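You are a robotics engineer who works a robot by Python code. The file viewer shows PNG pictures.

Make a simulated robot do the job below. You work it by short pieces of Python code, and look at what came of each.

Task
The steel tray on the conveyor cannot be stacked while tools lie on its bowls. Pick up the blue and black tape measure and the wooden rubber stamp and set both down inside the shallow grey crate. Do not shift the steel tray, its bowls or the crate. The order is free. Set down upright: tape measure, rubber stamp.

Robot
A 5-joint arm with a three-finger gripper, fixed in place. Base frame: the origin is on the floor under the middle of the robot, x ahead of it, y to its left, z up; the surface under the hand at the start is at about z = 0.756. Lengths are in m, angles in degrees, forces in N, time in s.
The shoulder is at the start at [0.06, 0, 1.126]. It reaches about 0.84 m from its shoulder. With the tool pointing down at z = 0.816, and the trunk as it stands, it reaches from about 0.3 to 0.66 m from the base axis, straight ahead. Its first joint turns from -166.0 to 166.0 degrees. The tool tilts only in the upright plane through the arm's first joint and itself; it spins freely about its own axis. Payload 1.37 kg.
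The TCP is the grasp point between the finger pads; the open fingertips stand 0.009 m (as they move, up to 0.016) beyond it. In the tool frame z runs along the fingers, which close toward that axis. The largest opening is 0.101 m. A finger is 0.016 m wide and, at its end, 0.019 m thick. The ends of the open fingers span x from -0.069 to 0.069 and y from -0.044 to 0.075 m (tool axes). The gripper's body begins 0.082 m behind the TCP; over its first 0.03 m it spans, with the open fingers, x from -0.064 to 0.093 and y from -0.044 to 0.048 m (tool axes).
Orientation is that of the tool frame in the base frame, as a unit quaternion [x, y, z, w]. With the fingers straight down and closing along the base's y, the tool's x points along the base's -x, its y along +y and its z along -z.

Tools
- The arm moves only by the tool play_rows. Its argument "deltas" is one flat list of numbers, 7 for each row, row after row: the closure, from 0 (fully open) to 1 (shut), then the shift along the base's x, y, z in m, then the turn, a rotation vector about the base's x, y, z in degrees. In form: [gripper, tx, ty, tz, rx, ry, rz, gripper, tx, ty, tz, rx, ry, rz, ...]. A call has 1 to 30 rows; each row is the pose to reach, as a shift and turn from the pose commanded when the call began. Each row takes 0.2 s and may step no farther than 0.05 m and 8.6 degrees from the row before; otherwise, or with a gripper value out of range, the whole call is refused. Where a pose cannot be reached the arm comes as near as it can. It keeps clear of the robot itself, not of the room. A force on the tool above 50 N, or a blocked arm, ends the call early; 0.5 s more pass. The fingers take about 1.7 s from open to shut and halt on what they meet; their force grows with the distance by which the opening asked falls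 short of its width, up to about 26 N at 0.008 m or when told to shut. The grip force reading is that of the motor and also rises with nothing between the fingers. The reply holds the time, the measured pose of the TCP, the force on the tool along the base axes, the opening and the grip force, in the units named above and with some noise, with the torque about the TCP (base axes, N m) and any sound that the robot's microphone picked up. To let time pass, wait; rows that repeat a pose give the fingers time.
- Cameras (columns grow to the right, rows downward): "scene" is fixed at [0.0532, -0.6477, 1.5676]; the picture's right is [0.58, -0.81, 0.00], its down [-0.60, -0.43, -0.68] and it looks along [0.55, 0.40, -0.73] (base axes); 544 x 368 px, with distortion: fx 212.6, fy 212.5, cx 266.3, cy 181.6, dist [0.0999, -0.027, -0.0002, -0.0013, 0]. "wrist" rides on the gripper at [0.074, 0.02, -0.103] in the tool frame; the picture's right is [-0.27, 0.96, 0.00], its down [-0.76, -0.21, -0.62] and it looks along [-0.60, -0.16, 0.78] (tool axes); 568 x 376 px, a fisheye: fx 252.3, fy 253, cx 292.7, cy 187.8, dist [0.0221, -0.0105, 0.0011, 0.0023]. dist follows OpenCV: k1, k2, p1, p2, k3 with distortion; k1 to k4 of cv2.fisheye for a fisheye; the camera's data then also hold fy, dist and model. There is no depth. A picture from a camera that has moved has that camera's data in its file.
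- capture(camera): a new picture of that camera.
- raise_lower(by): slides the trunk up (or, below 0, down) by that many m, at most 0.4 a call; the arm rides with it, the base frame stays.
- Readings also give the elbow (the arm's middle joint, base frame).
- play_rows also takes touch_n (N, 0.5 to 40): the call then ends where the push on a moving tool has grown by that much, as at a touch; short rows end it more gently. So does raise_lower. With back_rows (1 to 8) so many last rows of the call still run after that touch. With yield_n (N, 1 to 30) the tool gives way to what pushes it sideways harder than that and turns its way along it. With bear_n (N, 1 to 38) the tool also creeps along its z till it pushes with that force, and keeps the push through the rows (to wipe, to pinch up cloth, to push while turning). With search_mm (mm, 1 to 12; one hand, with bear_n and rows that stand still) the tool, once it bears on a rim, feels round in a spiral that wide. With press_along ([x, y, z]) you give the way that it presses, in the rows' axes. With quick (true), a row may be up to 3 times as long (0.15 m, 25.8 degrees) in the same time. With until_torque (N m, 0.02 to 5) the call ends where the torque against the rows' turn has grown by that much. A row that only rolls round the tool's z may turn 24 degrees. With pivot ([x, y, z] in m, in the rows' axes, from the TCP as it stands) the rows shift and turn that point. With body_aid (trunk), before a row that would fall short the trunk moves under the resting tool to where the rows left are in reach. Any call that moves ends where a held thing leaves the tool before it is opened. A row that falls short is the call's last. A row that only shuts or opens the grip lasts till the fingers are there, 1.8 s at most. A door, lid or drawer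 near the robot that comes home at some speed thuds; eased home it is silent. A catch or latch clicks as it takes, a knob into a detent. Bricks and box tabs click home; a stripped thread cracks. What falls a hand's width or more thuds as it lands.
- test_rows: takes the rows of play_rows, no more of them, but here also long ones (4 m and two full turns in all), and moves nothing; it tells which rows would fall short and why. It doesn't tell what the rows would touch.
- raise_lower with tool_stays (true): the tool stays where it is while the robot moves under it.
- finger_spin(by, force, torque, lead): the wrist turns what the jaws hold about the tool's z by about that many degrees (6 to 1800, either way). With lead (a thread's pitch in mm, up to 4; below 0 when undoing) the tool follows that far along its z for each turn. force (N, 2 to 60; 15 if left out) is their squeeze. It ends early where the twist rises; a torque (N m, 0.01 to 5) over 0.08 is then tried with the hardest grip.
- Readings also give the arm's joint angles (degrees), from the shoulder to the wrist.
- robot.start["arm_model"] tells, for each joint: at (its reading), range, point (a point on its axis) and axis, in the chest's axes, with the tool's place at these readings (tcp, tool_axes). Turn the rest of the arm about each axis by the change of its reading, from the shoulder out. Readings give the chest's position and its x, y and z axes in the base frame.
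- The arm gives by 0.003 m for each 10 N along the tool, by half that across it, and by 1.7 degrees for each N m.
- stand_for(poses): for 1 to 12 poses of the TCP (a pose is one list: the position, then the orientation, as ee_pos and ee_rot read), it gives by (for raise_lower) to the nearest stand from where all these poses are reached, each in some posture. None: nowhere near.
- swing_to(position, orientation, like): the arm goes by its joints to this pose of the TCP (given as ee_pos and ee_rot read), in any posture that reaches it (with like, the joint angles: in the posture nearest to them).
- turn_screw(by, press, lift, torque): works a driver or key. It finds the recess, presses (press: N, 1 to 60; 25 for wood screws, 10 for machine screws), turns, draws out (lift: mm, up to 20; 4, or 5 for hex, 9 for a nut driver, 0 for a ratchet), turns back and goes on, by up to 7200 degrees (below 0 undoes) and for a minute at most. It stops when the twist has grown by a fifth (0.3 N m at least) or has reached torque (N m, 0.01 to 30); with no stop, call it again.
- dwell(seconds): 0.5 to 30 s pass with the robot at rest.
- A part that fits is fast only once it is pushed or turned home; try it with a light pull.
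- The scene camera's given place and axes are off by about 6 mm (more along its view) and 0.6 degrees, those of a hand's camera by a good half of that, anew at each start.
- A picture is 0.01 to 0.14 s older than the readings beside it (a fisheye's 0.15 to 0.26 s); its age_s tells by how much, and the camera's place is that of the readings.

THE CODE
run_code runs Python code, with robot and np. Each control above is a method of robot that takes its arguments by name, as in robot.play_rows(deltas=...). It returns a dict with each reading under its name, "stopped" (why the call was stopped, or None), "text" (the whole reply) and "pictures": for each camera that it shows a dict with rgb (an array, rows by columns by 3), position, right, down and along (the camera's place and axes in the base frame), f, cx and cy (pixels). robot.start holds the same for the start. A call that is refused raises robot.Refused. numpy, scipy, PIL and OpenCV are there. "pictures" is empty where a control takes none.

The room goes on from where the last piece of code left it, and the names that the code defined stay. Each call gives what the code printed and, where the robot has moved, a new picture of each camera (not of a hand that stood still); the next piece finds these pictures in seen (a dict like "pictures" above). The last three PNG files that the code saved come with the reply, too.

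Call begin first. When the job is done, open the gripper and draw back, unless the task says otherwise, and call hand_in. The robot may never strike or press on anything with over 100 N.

Request:
begin()

```text
The code runs in /workdir/runs/start0.
t: 0.0
ee_pos: [0.422, 0.1066, 1.1246]
ee_rot: [0.001, 1.0, -0.001, 0.0]
contact_force: [-0.3, -0.2, 0.3]
ft_torque: [0.0, -0.01, 0.02]
grip_width: 0.0984
grip_force: 0.0
joint angles: [-16.3, 15.5, 0.0, 99.8, 0.0, 64.7, 16.3]
elbow: [0.181, 0.0344, 1.4433]
trunk travel left (down, up): [-0.525, 0.065]
chest position: [-0.0, 0.001, 1.1254]
chest axes: [[1.0, -0.0002, 0.0002], [0.0002, 1.0, -0.001], [-0.0002, 0.001, 1.0]]
at 0 s; pictures: scene, wrist
```

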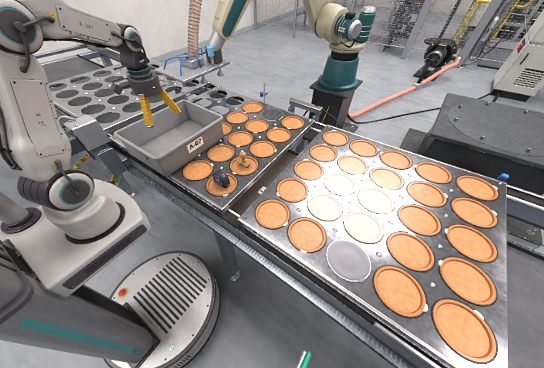

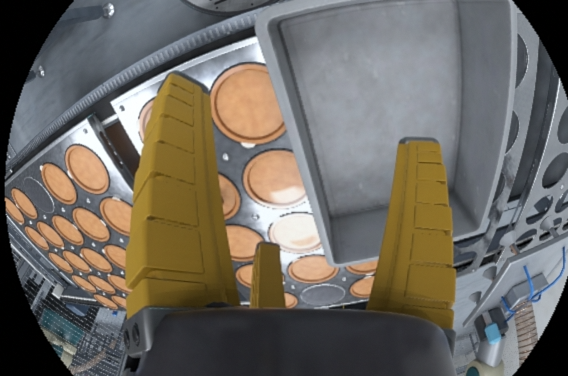

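```python
from PIL import Image
import cv2
s=robot.start
print({k:v for k,v in s.items() if k not in('pictures',)})
for c,p in s['pictures'].items():
    print(c,{k:v for k,v in p.items() if k!='rgb'})
def save(p,name,box=None,k=3):
    im=Image.fromarray(p['rgb'] if isinstance(p,dict) else p)
    if box: im=im.crop(box)
    im=im.resize((im.width*k,im.height*k),Image.BICUBIC); im.save(name)
save(s['pictures']['scene'],'a.png',(100,70,330,230),5)
save(s['pictures']['wrist'],'b.png',None,2)
```

```text
{'stopped': None, 'text': 't: 0.0\nee_pos: [0.422, 0.1066, 1.1246]\nee_rot: [0.001, 1.0, -0.001, 0.0]\ncontact_force: [-0.3, -0.2, 0.3]\nft_torque: [0.0, -0.01, 0.02]\ngrip_width: 0.0984\ngrip_force: 0.0\njoint angles: [-16.3, 15.5, 0.0, 99.8, 0.0, 64.7, 16.3]\nelbow: [0.181, 0.0344, 1.4433]\ntrunk travel left (down, up): [-0.525, 0.065]\nchest position: [-0.0, 0.001, 1.1254]\nchest axes: [[1.0, -0.0002, 0.0002], [0.0002, 1.0, -0.001], [-0.0002, 0.001, 1.0]]', 't': 0.0, 'ee_pos': [0.422, 0.1066, 1.1246], 'ee_rot': [0.001, 1.0, -0.001, 0.0], 'contact_force': [-0.3, -0.2, 0.3], 'ft_torque': [0.0, -0.01, 0.02], 'grip_width': 0.0984, 'grip_force': 0.0, 'joint angles': [-16.3, 15.5, 0.0, 99.8, 0.0, 64.7, 16.3], 'elbow': [0.181, 0.0344, 1.4433], 'trunk travel left (down, up)': [-0.525, 0.065], 'chest position': [-0.0, 0.001, 1.1254], 'chest axes': [[1.0, -0.0002, 0.0002], [0.0002, 1.0, -0.001], [-0.0002, 0.001, 1.0]], 'arm_model': {'at': [-16.27, 15.55, 0.0, 99.77, 0.0, 64.68, 16.28], 'range': [[-164.0, 164.0], [-84.0, 118.0], [0.0, 0.0], [2.0, 147.0], [0.0, 0.0], [-115.0, 115.0], [-172.0, 172.0]], 'point': [[0.0602, -0.0009, -0.1563], [0.0603, -0.0011, 0.0001], [0.0864, 0.0064, 0.0977], [0.1796, 0.0334, 0.3161], [0.2671, 0.059, 0.3117], [0.4224, 0.1044, 0.2352], [0.4224, 0.1044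, 0.1652]], 'axis': [[-0.0002, 0.001, -1.0], [-0.2801, 0.96, 0.001], [0.0, 0.0, 0.0], [-0.2801, 0.96, 0.001], [0.0, 0.0, 0.0], [-0.2801, 0.96, 0.001], [-0.0002, 0.001, -1.0]], 'slides': [False, False, False, False, False, False, False], 'tcp': [0.4224, 0.1046, 0.0003], 'tool_axes': [[-1.0, 0.0003, 0.0002], [0.0003, 1.0, 0.001], [-0.0002, 0.001, -1.0]]}}
scene {'position': array([ 0.0532, -0.6477,  1.5676]), 'right': array([ 0.5822, -0.813 ,  0.    ]), 'down': array([-0.5951, -0.4262, -0.6813]), 'along': array([ 0.554 ,  0.3967, -0.732 ]), 'f': 212.6, 'cx': 266.3, 'cy': 181.6, 'fy': 212.5, 'dist': array([ 0.0999, -0.027 , -0.0002, -0.0013,  0.    ]), 'model': 'radial', 'age_s': 0.075}
wrist {'position': array([0.3476, 0.1266, 1.2282]), 'right': array([ 2.661e-01,  9.640e-01, -7.000e-04]), 'down': array([ 0.7557, -0.2082,  0.6209]), 'along': array([ 0.5983, -0.1657, -0.7839]), 'f': 252.3, 'cx': 292.7, 'cy': 187.8, 'fy': 253.0, 'dist': array([ 0.0221, -0.0105,  0.0011,  0.0023]), 'model': 'fisheye', 'age_s': 0.199}
at 0 s; pictures: a.png, b.png
```

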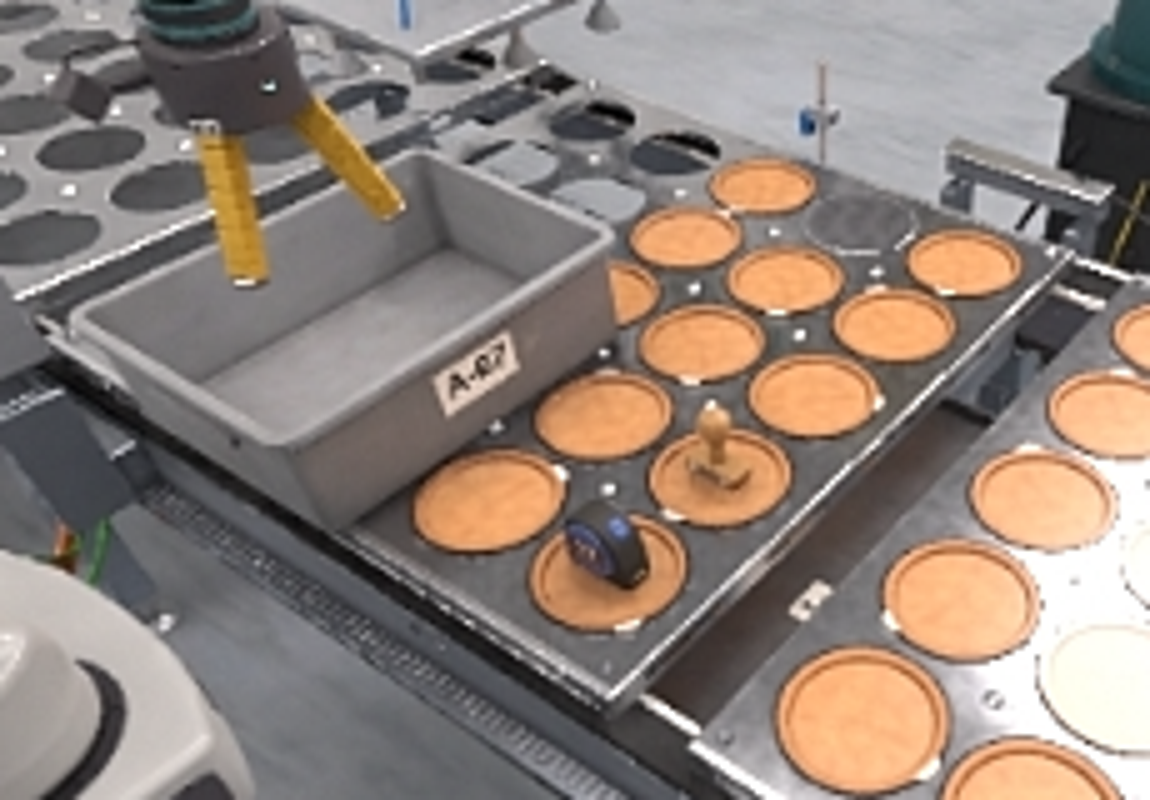

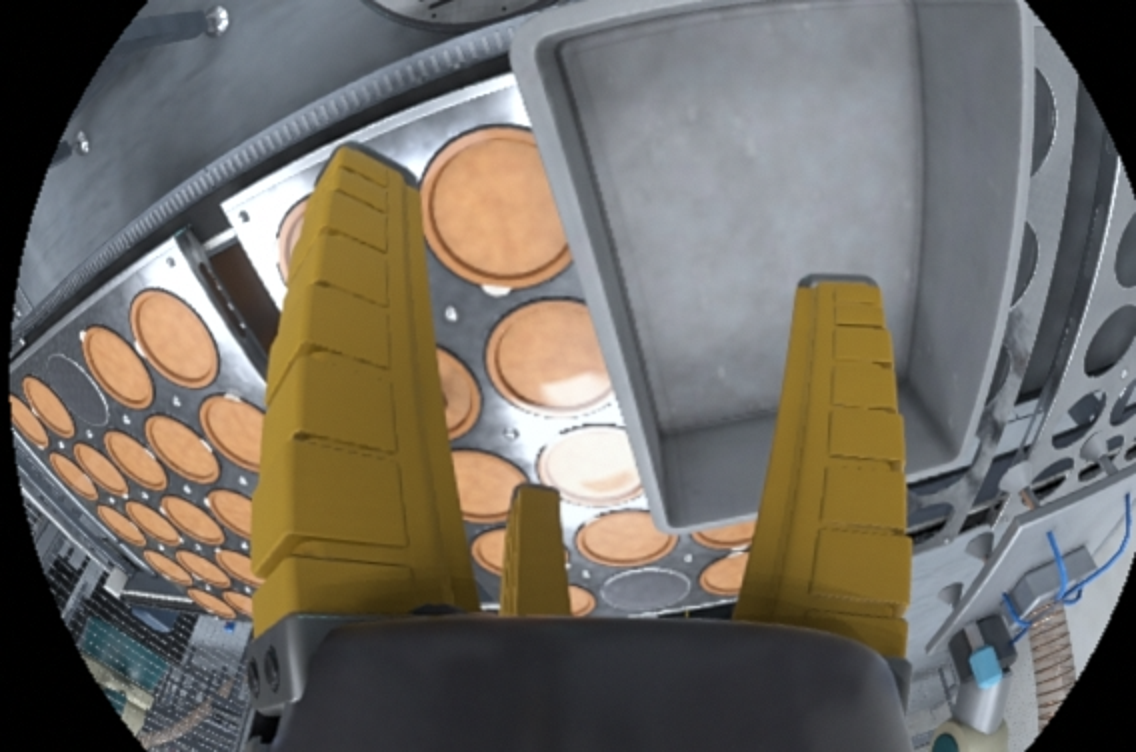

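```python
from scipy.spatial.transform import Rotation as R
def Kof(p): return np.array([[p['f'],0,p['cx']],[0,p['fy'],p['cy']],[0,0,1.]])
def ray(p,u,v):
    pt=np.array([[[u,v]]],float)
    if p['model']=='fisheye': x,y=cv2.fisheye.undistortPoints(pt,Kof(p),np.array(p['dist'],float))[0,0]
    else: x,y=cv2.undistortPoints(pt,Kof(p),np.array(p['dist'],float))[0,0]
    d=x*np.array(p['right'])+y*np.array(p['down'])+np.array(p['along'])
    return d/np.linalg.norm(d)
def onz(p,u,v,z):
    d=ray(p,u,v); o=np.array(p['position']); return o+d*(z-o[2])/d[2]
def proj(p,P):
    P=np.atleast_2d(P)-np.array(p['position'])
    C=np.stack([P@p['right'],P@p['down'],P@p['along']],1)
    if p['model']=='fisheye':
        r=np.hypot(C[:,0],C[:,1]); th=np.arctan2(r,C[:,2]); k=p['dist']
        td=th*(1+k[0]*th**2+k[1]*th**4+k[2]*th**6+k[3]*th**8)
        r=np.maximum(r,1e-9)
        return np.stack([p['f']*td*C[:,0]/r+p['cx'],p['fy']*td*C[:,1]/r+p['cy']],1)
    return cv2.projectPoints(C,np.zeros(3),np.zeros(3),Kof(p),np.array(p['dist'],float))[0][:,0]
def tri(obs):
    A=np.zeros((3,3));b=np.zeros(3)
    for p,u,v in obs:
        d=ray(p,u,v);M=np.eye(3)-np.outer(d,d);A+=M;b+=M@p['position']
    X=np.linalg.solve(A,b)
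    return X,[np.round(proj(p,X)[0]-[u,v],1) for p,u,v in obs]
S0=s['pictures']['scene'];W0=s['pictures']['wrist']
def sc(x,y): return (100+(x+.5)/5-.5,70+(y+.5)/5-.5)
for n,(x,y) in dict(tape=(608,572),stamp=(720,478),bowl=(488,500),bowl2=(604,414),corner=(612,700)).items():
    print(n,onz(S0,*sc(x,y),0.756))
print(tri([(S0,*sc(488,500)),(W0,250,103)]))
print(tri([(S0,*sc(604,414)),(W0,278,178)]))
print(tri([(S0,*sc(612,700)),(W0,111,102)]))
print('crate',tri([(S0,*sc(612,238)),(W0,332,264)]))
print('crate',tri([(S0,*sc(285,445)),(W0,257,16)]))
print('crate',tri([(S0,*sc(425,153)),(W0,488,233)]))
```

```text
tape [ 0.51892365 -0.0294225   0.756     ]
stamp [ 0.69553537 -0.03124706  0.756     ]
bowl [0.52119572 0.14956058 0.756     ]
bowl2 [0.7014548  0.15128303 0.756     ]
corner [ 0.40461559 -0.14449586  0.756     ]
(array([0.45066681, 0.03297556, 0.87448081]), [array([-0.3,  0.3]), array([0.1, 1.3])])
(array([0.59822224, 0.03138902, 0.87436688]), [array([-0.7,  1.1]), array([0.6, 3.8])])
(array([ 0.35945299, -0.20859278,  0.85943168]), [array([-0.1,  0. ]), array([0. , 0.2])])
crate (array([0.70982525, 0.09681494, 0.99253441]), [array([-0.2,  1.4]), array([1.2, 3.7])])
crate (array([0.33727897, 0.09694861, 0.98942245]), [array([ 0.1, -0. ]), array([ 0. , -0.3])])
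crate (array([0.7339399 , 0.40030618, 0.98546816]), [array([ 0. , -0.1]), array([-0.1, -0.2])])
at 0 s; pictures: none, as the robot has not moved
```

```python
for n,(x,y) in dict(tape=(608,572),stamp=(720,478)).items():
    print(n,onz(S0,*sc(x,y),0.874))
st={'pos':np.array(s['ee_pos']),'rot':R.from_quat([0,1,0,0]),'g':0.0}
last=s
def Rz(yaw): return R.from_euler('z',yaw,degrees=True)*R.from_quat([0,1,0,0])
def brief(r):
    print({k:r.get(k) for k in('stopped','t','ee_pos','ee_rot','contact_force','ft_torque','grip_width','grip_force','joint angles')})
def rows_to(pos,rot=None,g=None,step=0.03,astep=7,hold=0):
    pos=np.array(pos,float); rot=st['rot'] if rot is None else rot; g=st['g'] if g is None else g
    d=pos-st['pos']; rv=(rot*st['rot'].inv()).as_rotvec(degrees=True)
    n=int(max(1,np.ceil(np.linalg.norm(d)/step),np.ceil(np.linalg.norm(rv)/astep)))
    rows=[[g,*(d*i/n),*(rv*i/n)] for i in range(1,n+1)]
    rows+= [rows[-1]]*hold
    return rows,pos,rot,g
def go(pos,rot=None,g=None,step=0.03,astep=7,hold=0,show=True,**kw):
    global last
    rows,pos,rot,g=rows_to(pos,rot,g,step,astep,hold)
    assert len(rows)<=30,len(rows)
    r=robot.play_rows(deltas=[float(x) for row in rows for x in row],**kw); last=r
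    if r['stopped']:
        st.update(pos=np.array(r['ee_pos']),rot=R.from_quat(r['ee_rot']),g=g); print(r['text'])
    else:
        st.update(pos=pos,rot=rot,g=g)
        if show: brief(r)
    return r
def test(pos,rot=None):
    rows,*_=rows_to(pos,rot)
    print(robot.test_rows(deltas=[float(x) for row in rows for x in row])['text'])
test([0.44,-0.13,1.1246])
r=go([0.44,-0.13,1.1246],hold=1)
print(r['text'])
W1=robot.capture(camera='wrist')['pictures']['wrist']
save(W1,'a.png',None,2)
```

```text
tape [ 0.45121124 -0.11931499  0.874     ]
stamp [ 0.60214506 -0.12087428  0.874     ]
every row is in reach
{'stopped': None, 't': 2.3, 'ee_pos': [0.4393, -0.131, 1.1258], 'ee_rot': [0.001, 1.0, 0.0, 0.0], 'contact_force': [0.3, 0.2, 0.9], 'ft_torque': [0.02, 0.01, -0.01], 'grip_width': 0.0984, 'grip_force': 0.1, 'joint angles': [19.1, 19.5, 0.0, 93.7, 0.0, 66.8, -19.1]}
t: 2.3
ee_pos: [0.4393, -0.131, 1.1258]
ee_rot: [0.001, 1.0, 0.0, 0.0]
contact_force: [0.3, 0.2, 0.9]
ft_torque: [0.02, 0.01, -0.01]
grip_width: 0.0984
grip_force: 0.1
joint angles: [19.1, 19.5, 0.0, 93.7, 0.0, 66.8, -19.1]
elbow: [0.1981, -0.0487, 1.4354]
joints allow a turn about the tool's z of: [190.0, -150.0]
trunk travel left (down, up): [-0.525, 0.065]
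chest position: [-0.0002, 0.0008, 1.1266]
chest axes: [[1.0, 0.0, 0.0002], [0.0, 1.0, -0.0004], [-0.0002, 0.0004, 1.0]]
at 2 s; pictures: scene, wrist, a.png
```

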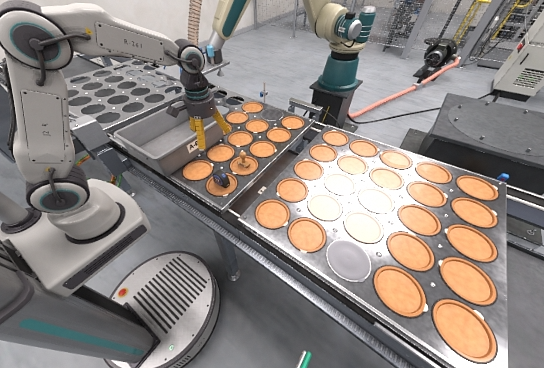

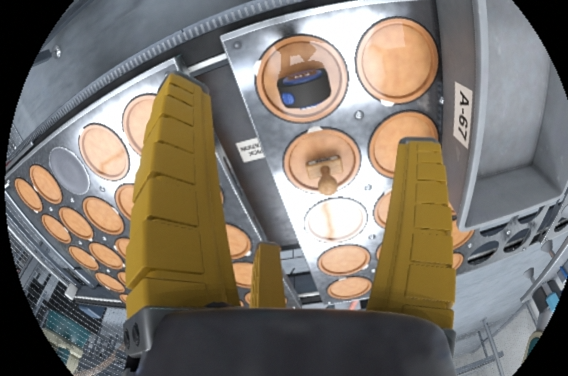

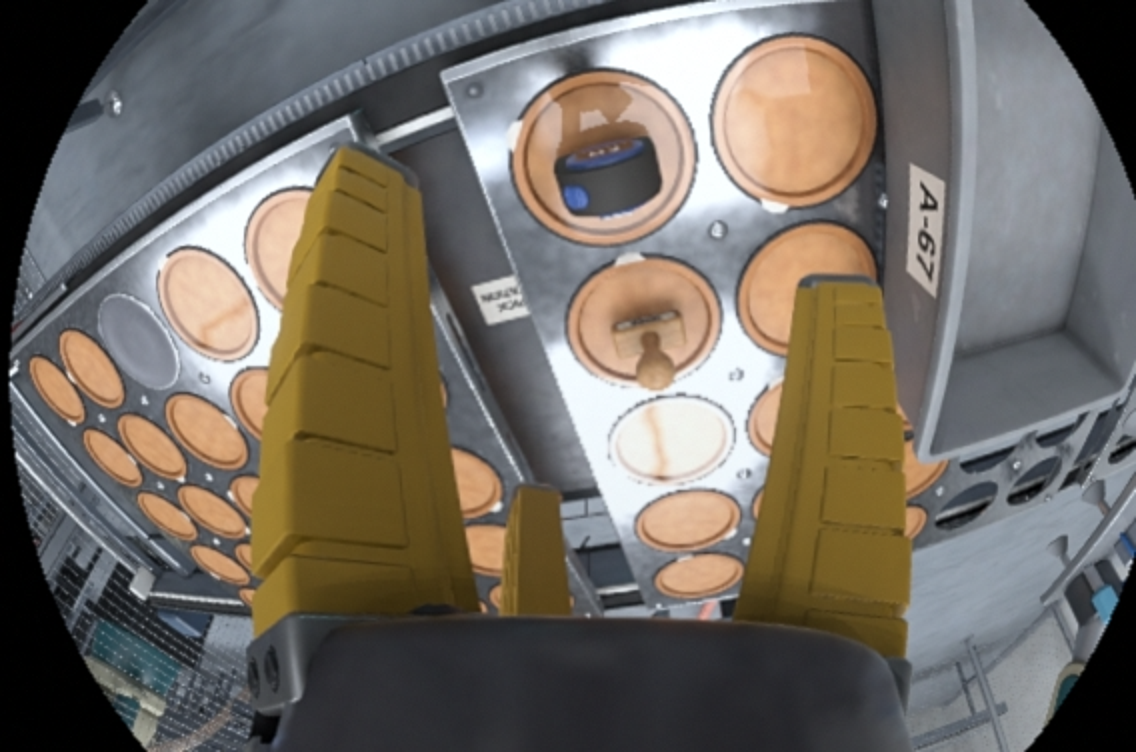

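```python
def shot():
    robot.dwell(seconds=0.5)
    return robot.capture(camera='wrist')['pictures']['wrist']
go([0.42,-0.13,1.01]); W2=shot()
save(W2,'a.png',(200,40,420,260),5)
go([0.52,-0.13,1.01]); W3=shot()
save(W3,'b.png',(200,0,420,220),5)
```

```text
{'stopped': None, 't': 3.6, 'ee_pos': [0.4203, -0.1327, 1.0125], 'ee_rot': [0.001, 1.0, 0.0, 0.0], 'contact_force': [-0.9, 0.7, 0.7], 'ft_torque': [-0.02, -0.02, 0.0], 'grip_width': 0.0984, 'grip_force': 0.1, 'joint angles': [20.1, 25.8, 0.0, 111.2, 0.0, 43.0, -20.0]}
{'stopped': None, 't': 5.4, 'ee_pos': [0.5214, -0.1308, 1.0108], 'ee_rot': [0.001, 1.0, 0.0, 0.0], 'contact_force': [-0.1, -0.2, 0.1], 'ft_torque': [0.01, 0.01, 0.01], 'grip_width': 0.0984, 'grip_force': 0.2, 'joint angles': [15.9, 39.4, 0.0, 84.8, 0.0, 55.8, -15.9]}
at 6 s; pictures: scene, wrist, a.png, b.png
```

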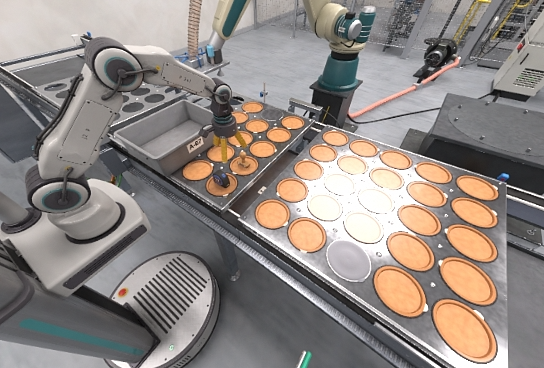

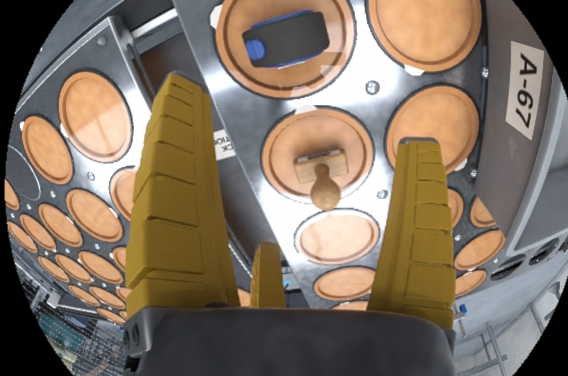

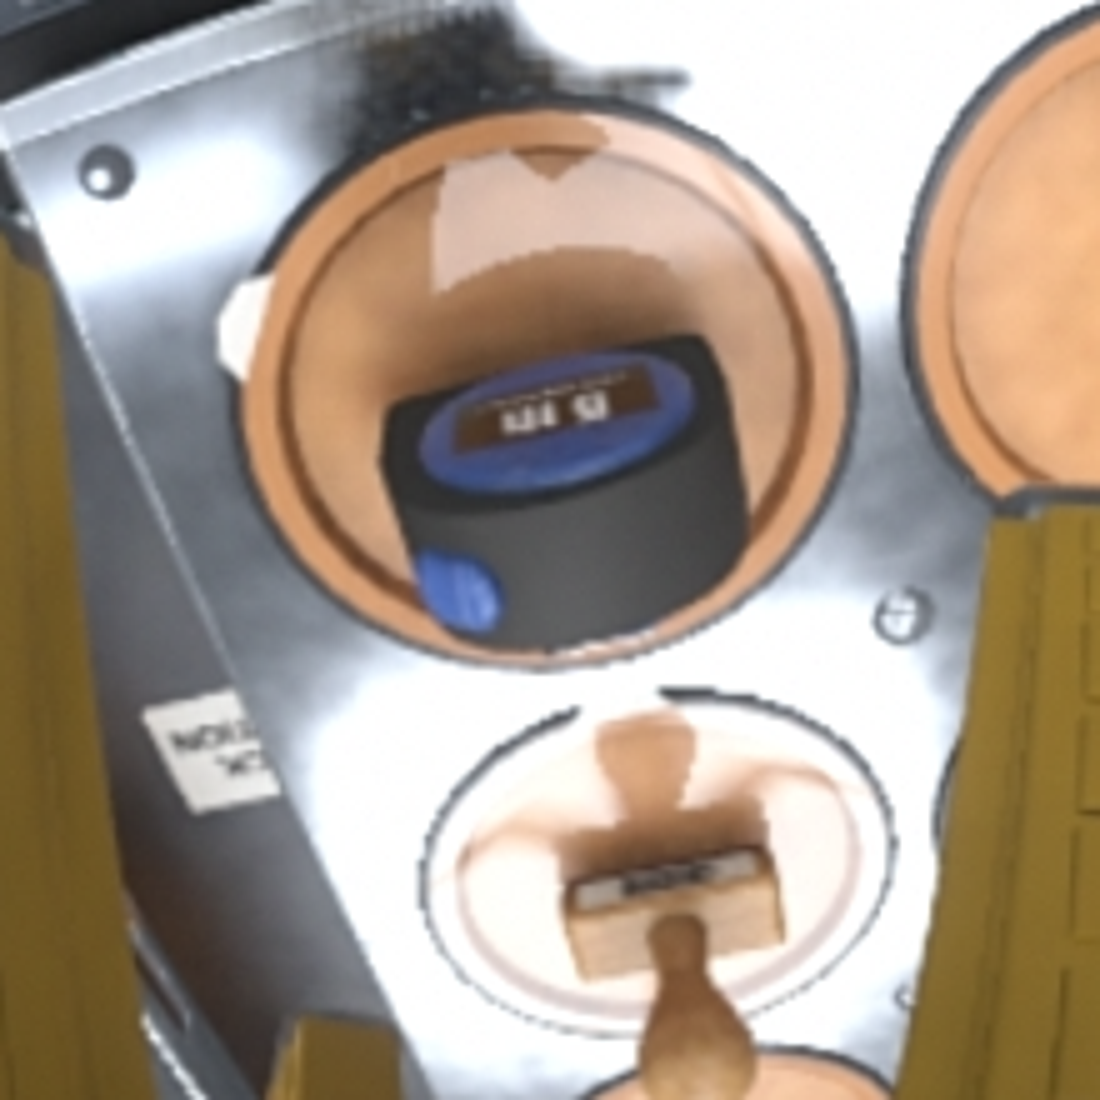

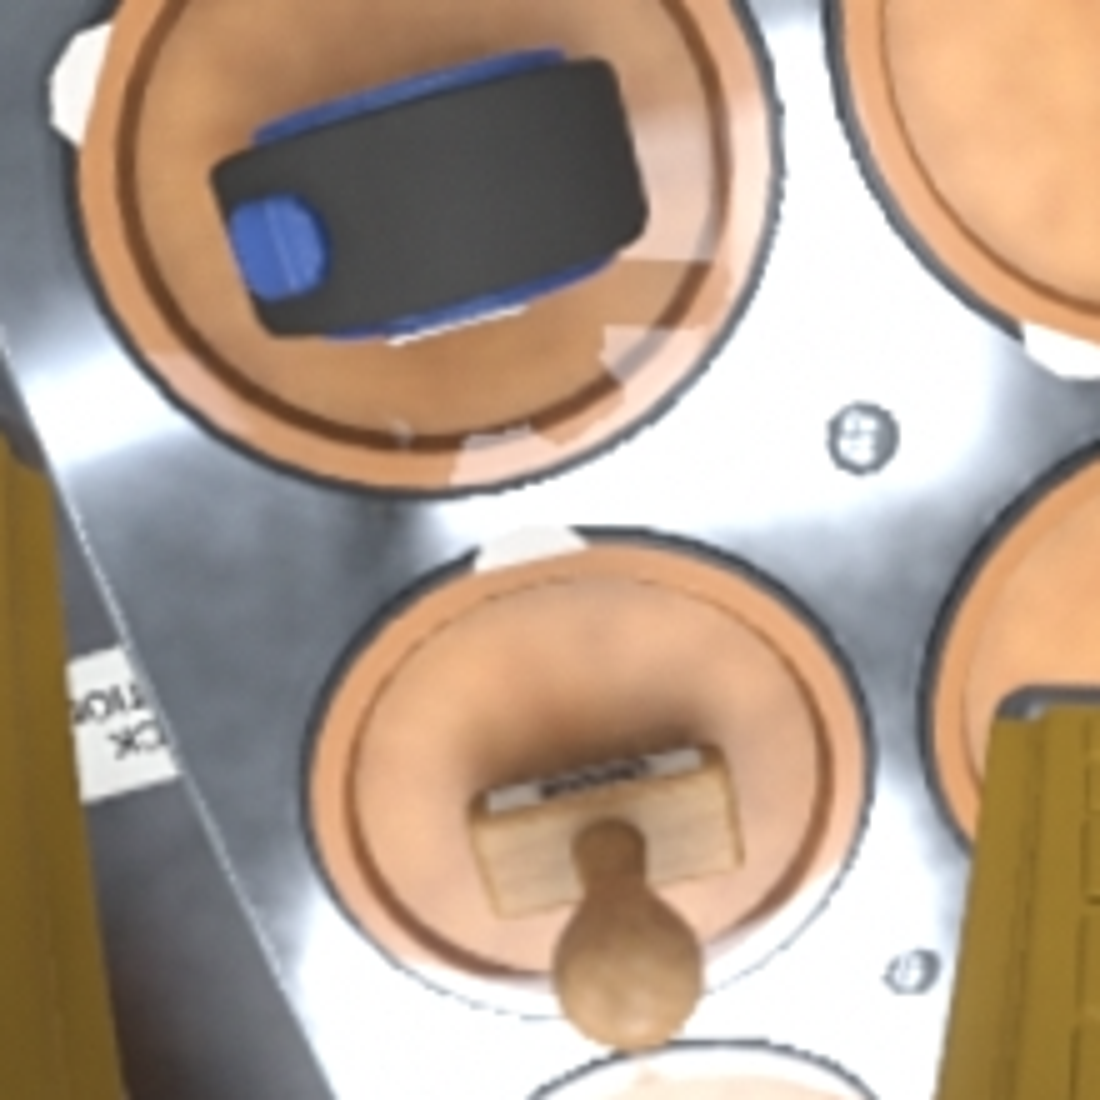

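```python
go([0.62,-0.13,1.01]); W4=shot()
save(W4,'a.png',(200,0,420,220),5)
test([0.56,-0.13,1.01],Rz(80))
go([0.56,-0.13,1.01],Rz(80)); W5=shot()
save(W5,'b.png',None,2)
```

```text
{'stopped': None, 't': 7.3, 'ee_pos': [0.6192, -0.1302, 1.0098], 'ee_rot': [0.001, 1.0, 0.0, -0.001], 'contact_force': [0.7, 0.3, 0.3], 'ft_torque': [0.0, -0.01, 0.0], 'grip_width': 0.0984, 'grip_force': 0.1, 'joint angles': [13.1, 60.1, 0.0, 41.5, 0.0, 78.5, -13.1]}
every row is in reach
{'stopped': None, 't': 10.6, 'ee_pos': [0.5602, -0.1304, 1.0114], 'ee_rot': [-0.643, 0.765, -0.002, 0.001], 'contact_force': [1.1, 0.1, 0.2], 'ft_torque': [-0.04, -0.01, 0.02], 'grip_width': 0.0984, 'grip_force': 0.0, 'joint angles': [14.7, 45.5, 0.0, 71.9, 0.0, 62.2, -94.8]}
at 11 s; pictures: scene, wrist, a.png, b.png
```

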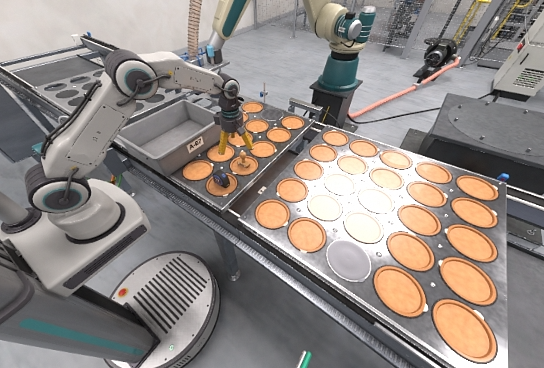

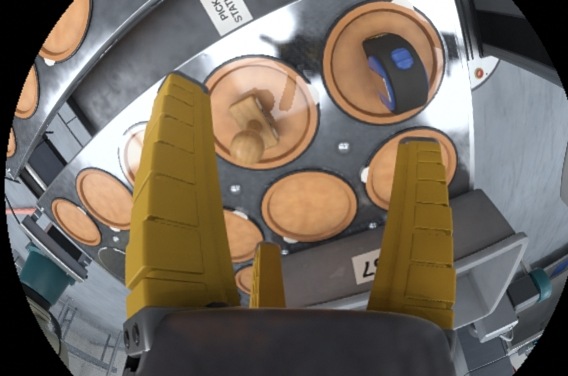

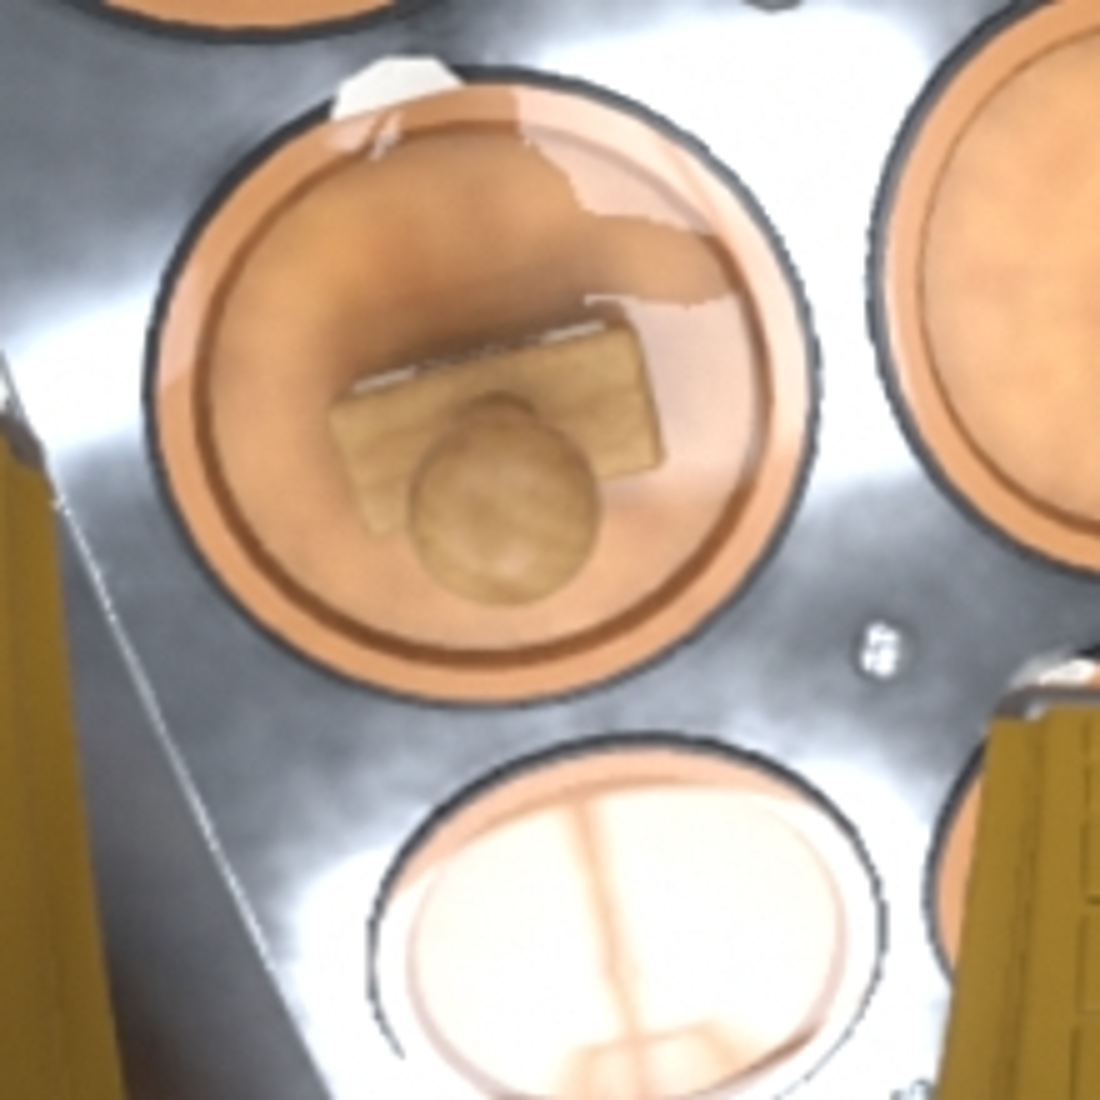

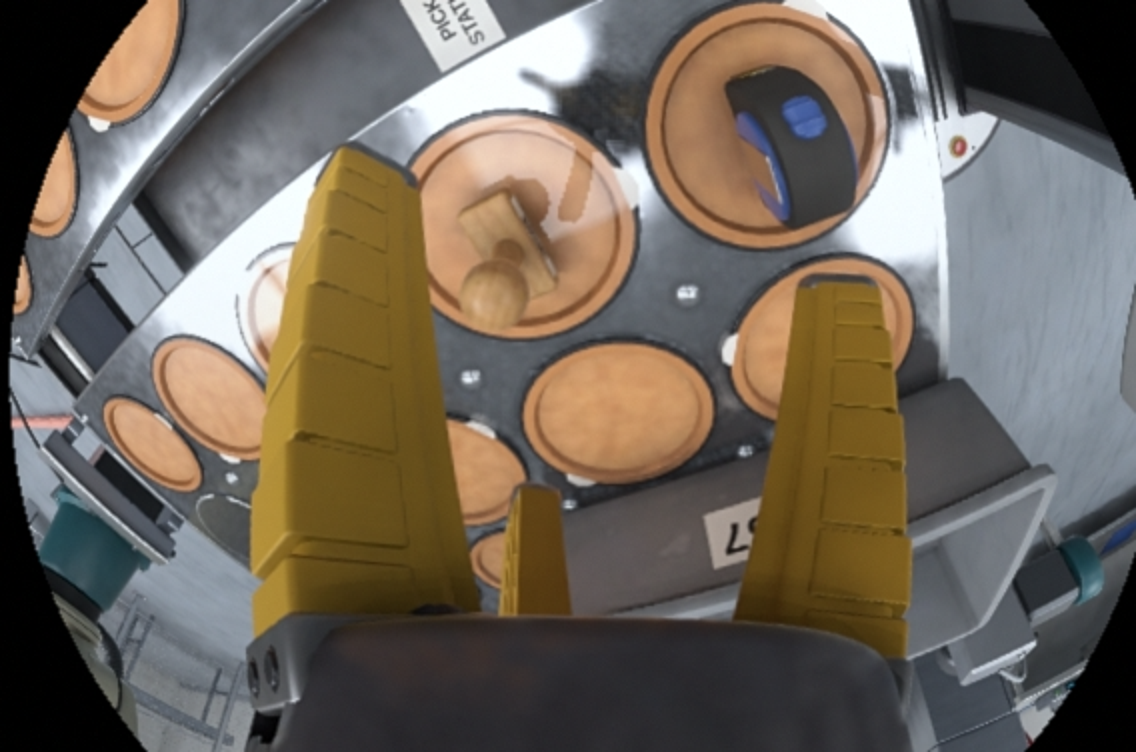

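```python
def cp(p,box,k):
    return lambda x,y:(p,box[0]+(x+.5)/k-.5,box[1]+(y+.5)/k-.5)
w1=cp(W1,(0,0),2);w2=cp(W2,(200,40),5);w3=cp(W3,(200,0),5);w4=cp(W4,(200,0),5);w5=cp(W5,(0,0),2)
np.set_printoptions(precision=4,suppress=True)
print('knob',tri([w1(656,369),w3(628,975),w4(505,508),w5(494,295)]))
for a,b,c in zip([(470,815),(725,765),(745,868),(497,918)],[(330,410),(635,328),(662,465),(375,535)],[(565,912),(775,870),(785,940),(582,980)]):
    print('blk',tri([w3(*a),w4(*b),w2(*c)]))
print('rivet',tri([w1(717,230),w2(903,614),w3(862,437),w5(687,293)]))
print('rivet2',tri([w1(736,375),w3(912,971),w4(880,648),w5(470,377)]))
print('button',tri([w1(575,198),w2(460,590),w3(280,247),w5(803,116)]))
X,_=tri([w1(656,369),w3(628,975),w4(505,508),w5(494,295)])
a=ray(*w4(408,508));b=ray(*w4(602,508));print('knob dia',np.arccos(a@b)*np.linalg.norm(X-W4['position']))
save(W5,'a.png',(300,0,460,140),7)
```

```text
knob (array([ 0.6097, -0.1209,  0.9222]), [array([0.1, 1.2]), array([ 1.8, -0.4]), array([-0.7, -1.4]), array([-0.3, -1.8])])
blk (array([ 0.5992, -0.1522,  0.8696]), [array([0.2, 1.1]), array([-1. , -0.2]), array([ 0.6, -0.7])])
blk (array([ 0.5984, -0.0924,  0.8718]), [array([0.3, 0. ]), array([-1.7,  0.3]), array([ 0.9, -0.2])])
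blk (array([ 0.6262, -0.0926,  0.8735]), [array([-0.1, -0.1]), array([-1. ,  0.3]), array([ 0.8, -0.1])])
blk (array([ 0.6264, -0.1524,  0.8725]), [array([0.5, 0.2]), array([-2.1,  0.5]), array([ 1. , -0.5])])
rivet (array([ 0.5339, -0.0488,  0.8588]), [array([0. , 0.4]), array([1.3, 0.6]), array([ 0.6, -0.1]), array([ 0.2, -2.2])])
rivet2 (array([ 0.683 , -0.0494,  0.8607]), [array([-0.4, -0. ]), array([0.7, 0.4]), array([ 0.3, -0.2]), array([ 0. , -0.5])])
button (array([ 0.4615, -0.1432,  0.9225]), [array([0.5, 0.4]), array([1.9, 0.5]), array([ 0.4, -0.3]), array([ 0.5, -3.4])])
knob dia 0.03038999648640234
at 11 s; pictures: a.png
```

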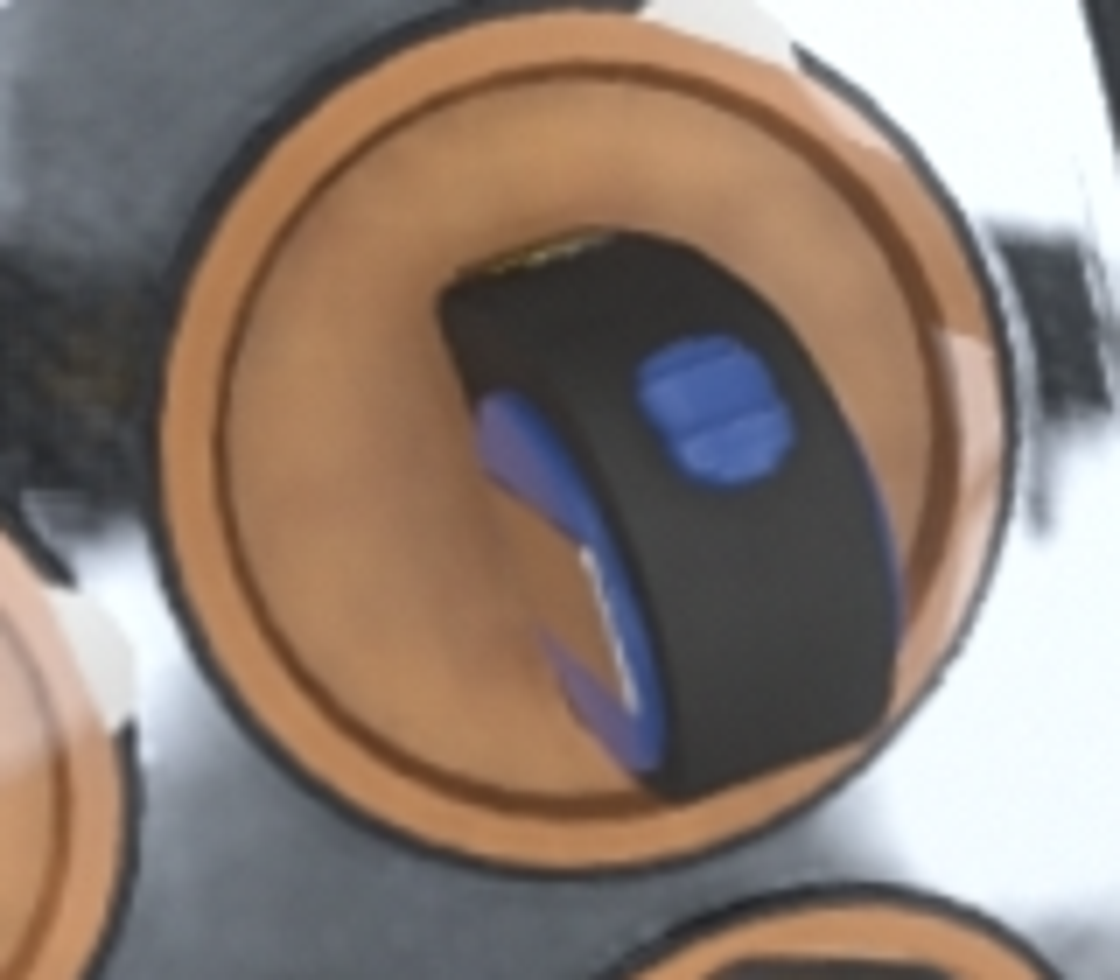

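```python
go([0.46,-0.16,1.01],Rz(80)); W6=shot()
save(W6,'a.png',(200,40,420,260),5)
go([0.48,-0.10,1.01],Rz(0))
go([0.48,-0.08,1.01],Rz(-90)); W7=shot()
save(W7,'b.png',(200,40,440,260),5)
go([0.53,-0.12,1.01],Rz(-170)); W8=shot()
save(W8,'c.png',(200,40,440,260),5)
```

```text
{'stopped': None, 't': 12.5, 'ee_pos': [0.4591, -0.1599, 1.0133], 'ee_rot': [-0.643, 0.766, -0.002, 0.0], 'contact_force': [0.1, 0.8, -0.5], 'ft_torque': [-0.02, 0.02, 0.04], 'grip_width': 0.0984, 'grip_force': 0.0, 'joint angles': [21.9, 31.9, 0.0, 99.2, 0.0, 48.7, -101.9]}
{'stopped': None, 't': 15.7, 'ee_pos': [0.4795, -0.0996, 1.0121], 'ee_rot': [0.003, 1.0, 0.0, 0.0], 'contact_force': [-0.3, 0.5, 0.2], 'ft_torque': [0.0, -0.02, 0.0], 'grip_width': 0.0984, 'grip_force': 0.2, 'joint angles': [13.4, 32.3, 0.0, 98.6, 0.0, 49.1, -13.1]}
{'stopped': None, 't': 18.7, 'ee_pos': [0.4802, -0.0806, 1.0118], 'ee_rot': [0.709, 0.705, 0.001, 0.001], 'contact_force': [-0.3, -0.2, 0.2], 'ft_torque': [0.03, 0.01, -0.02], 'grip_width': 0.0984, 'grip_force': 0.0, 'joint angles': [10.9, 31.8, 0.0, 99.7, 0.0, 48.5, 79.4]}
{'stopped': None, 't': 21.9, 'ee_pos': [0.5302, -0.1216, 1.011], 'ee_rot': [0.996, 0.086, -0.001, -0.002], 'contact_force': [0.1, -0.4, 0.0], 'ft_torque': [0.01, -0.02, 0.05], 'grip_width': 0.0984, 'grip_force': 0.1, 'joint angles': [14.5, 40.5, 0.0, 82.4, 0.0, 57.3, 155.7]}
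at 22 s; pictures: scene, wrist, a.png, b.png, c.png
```

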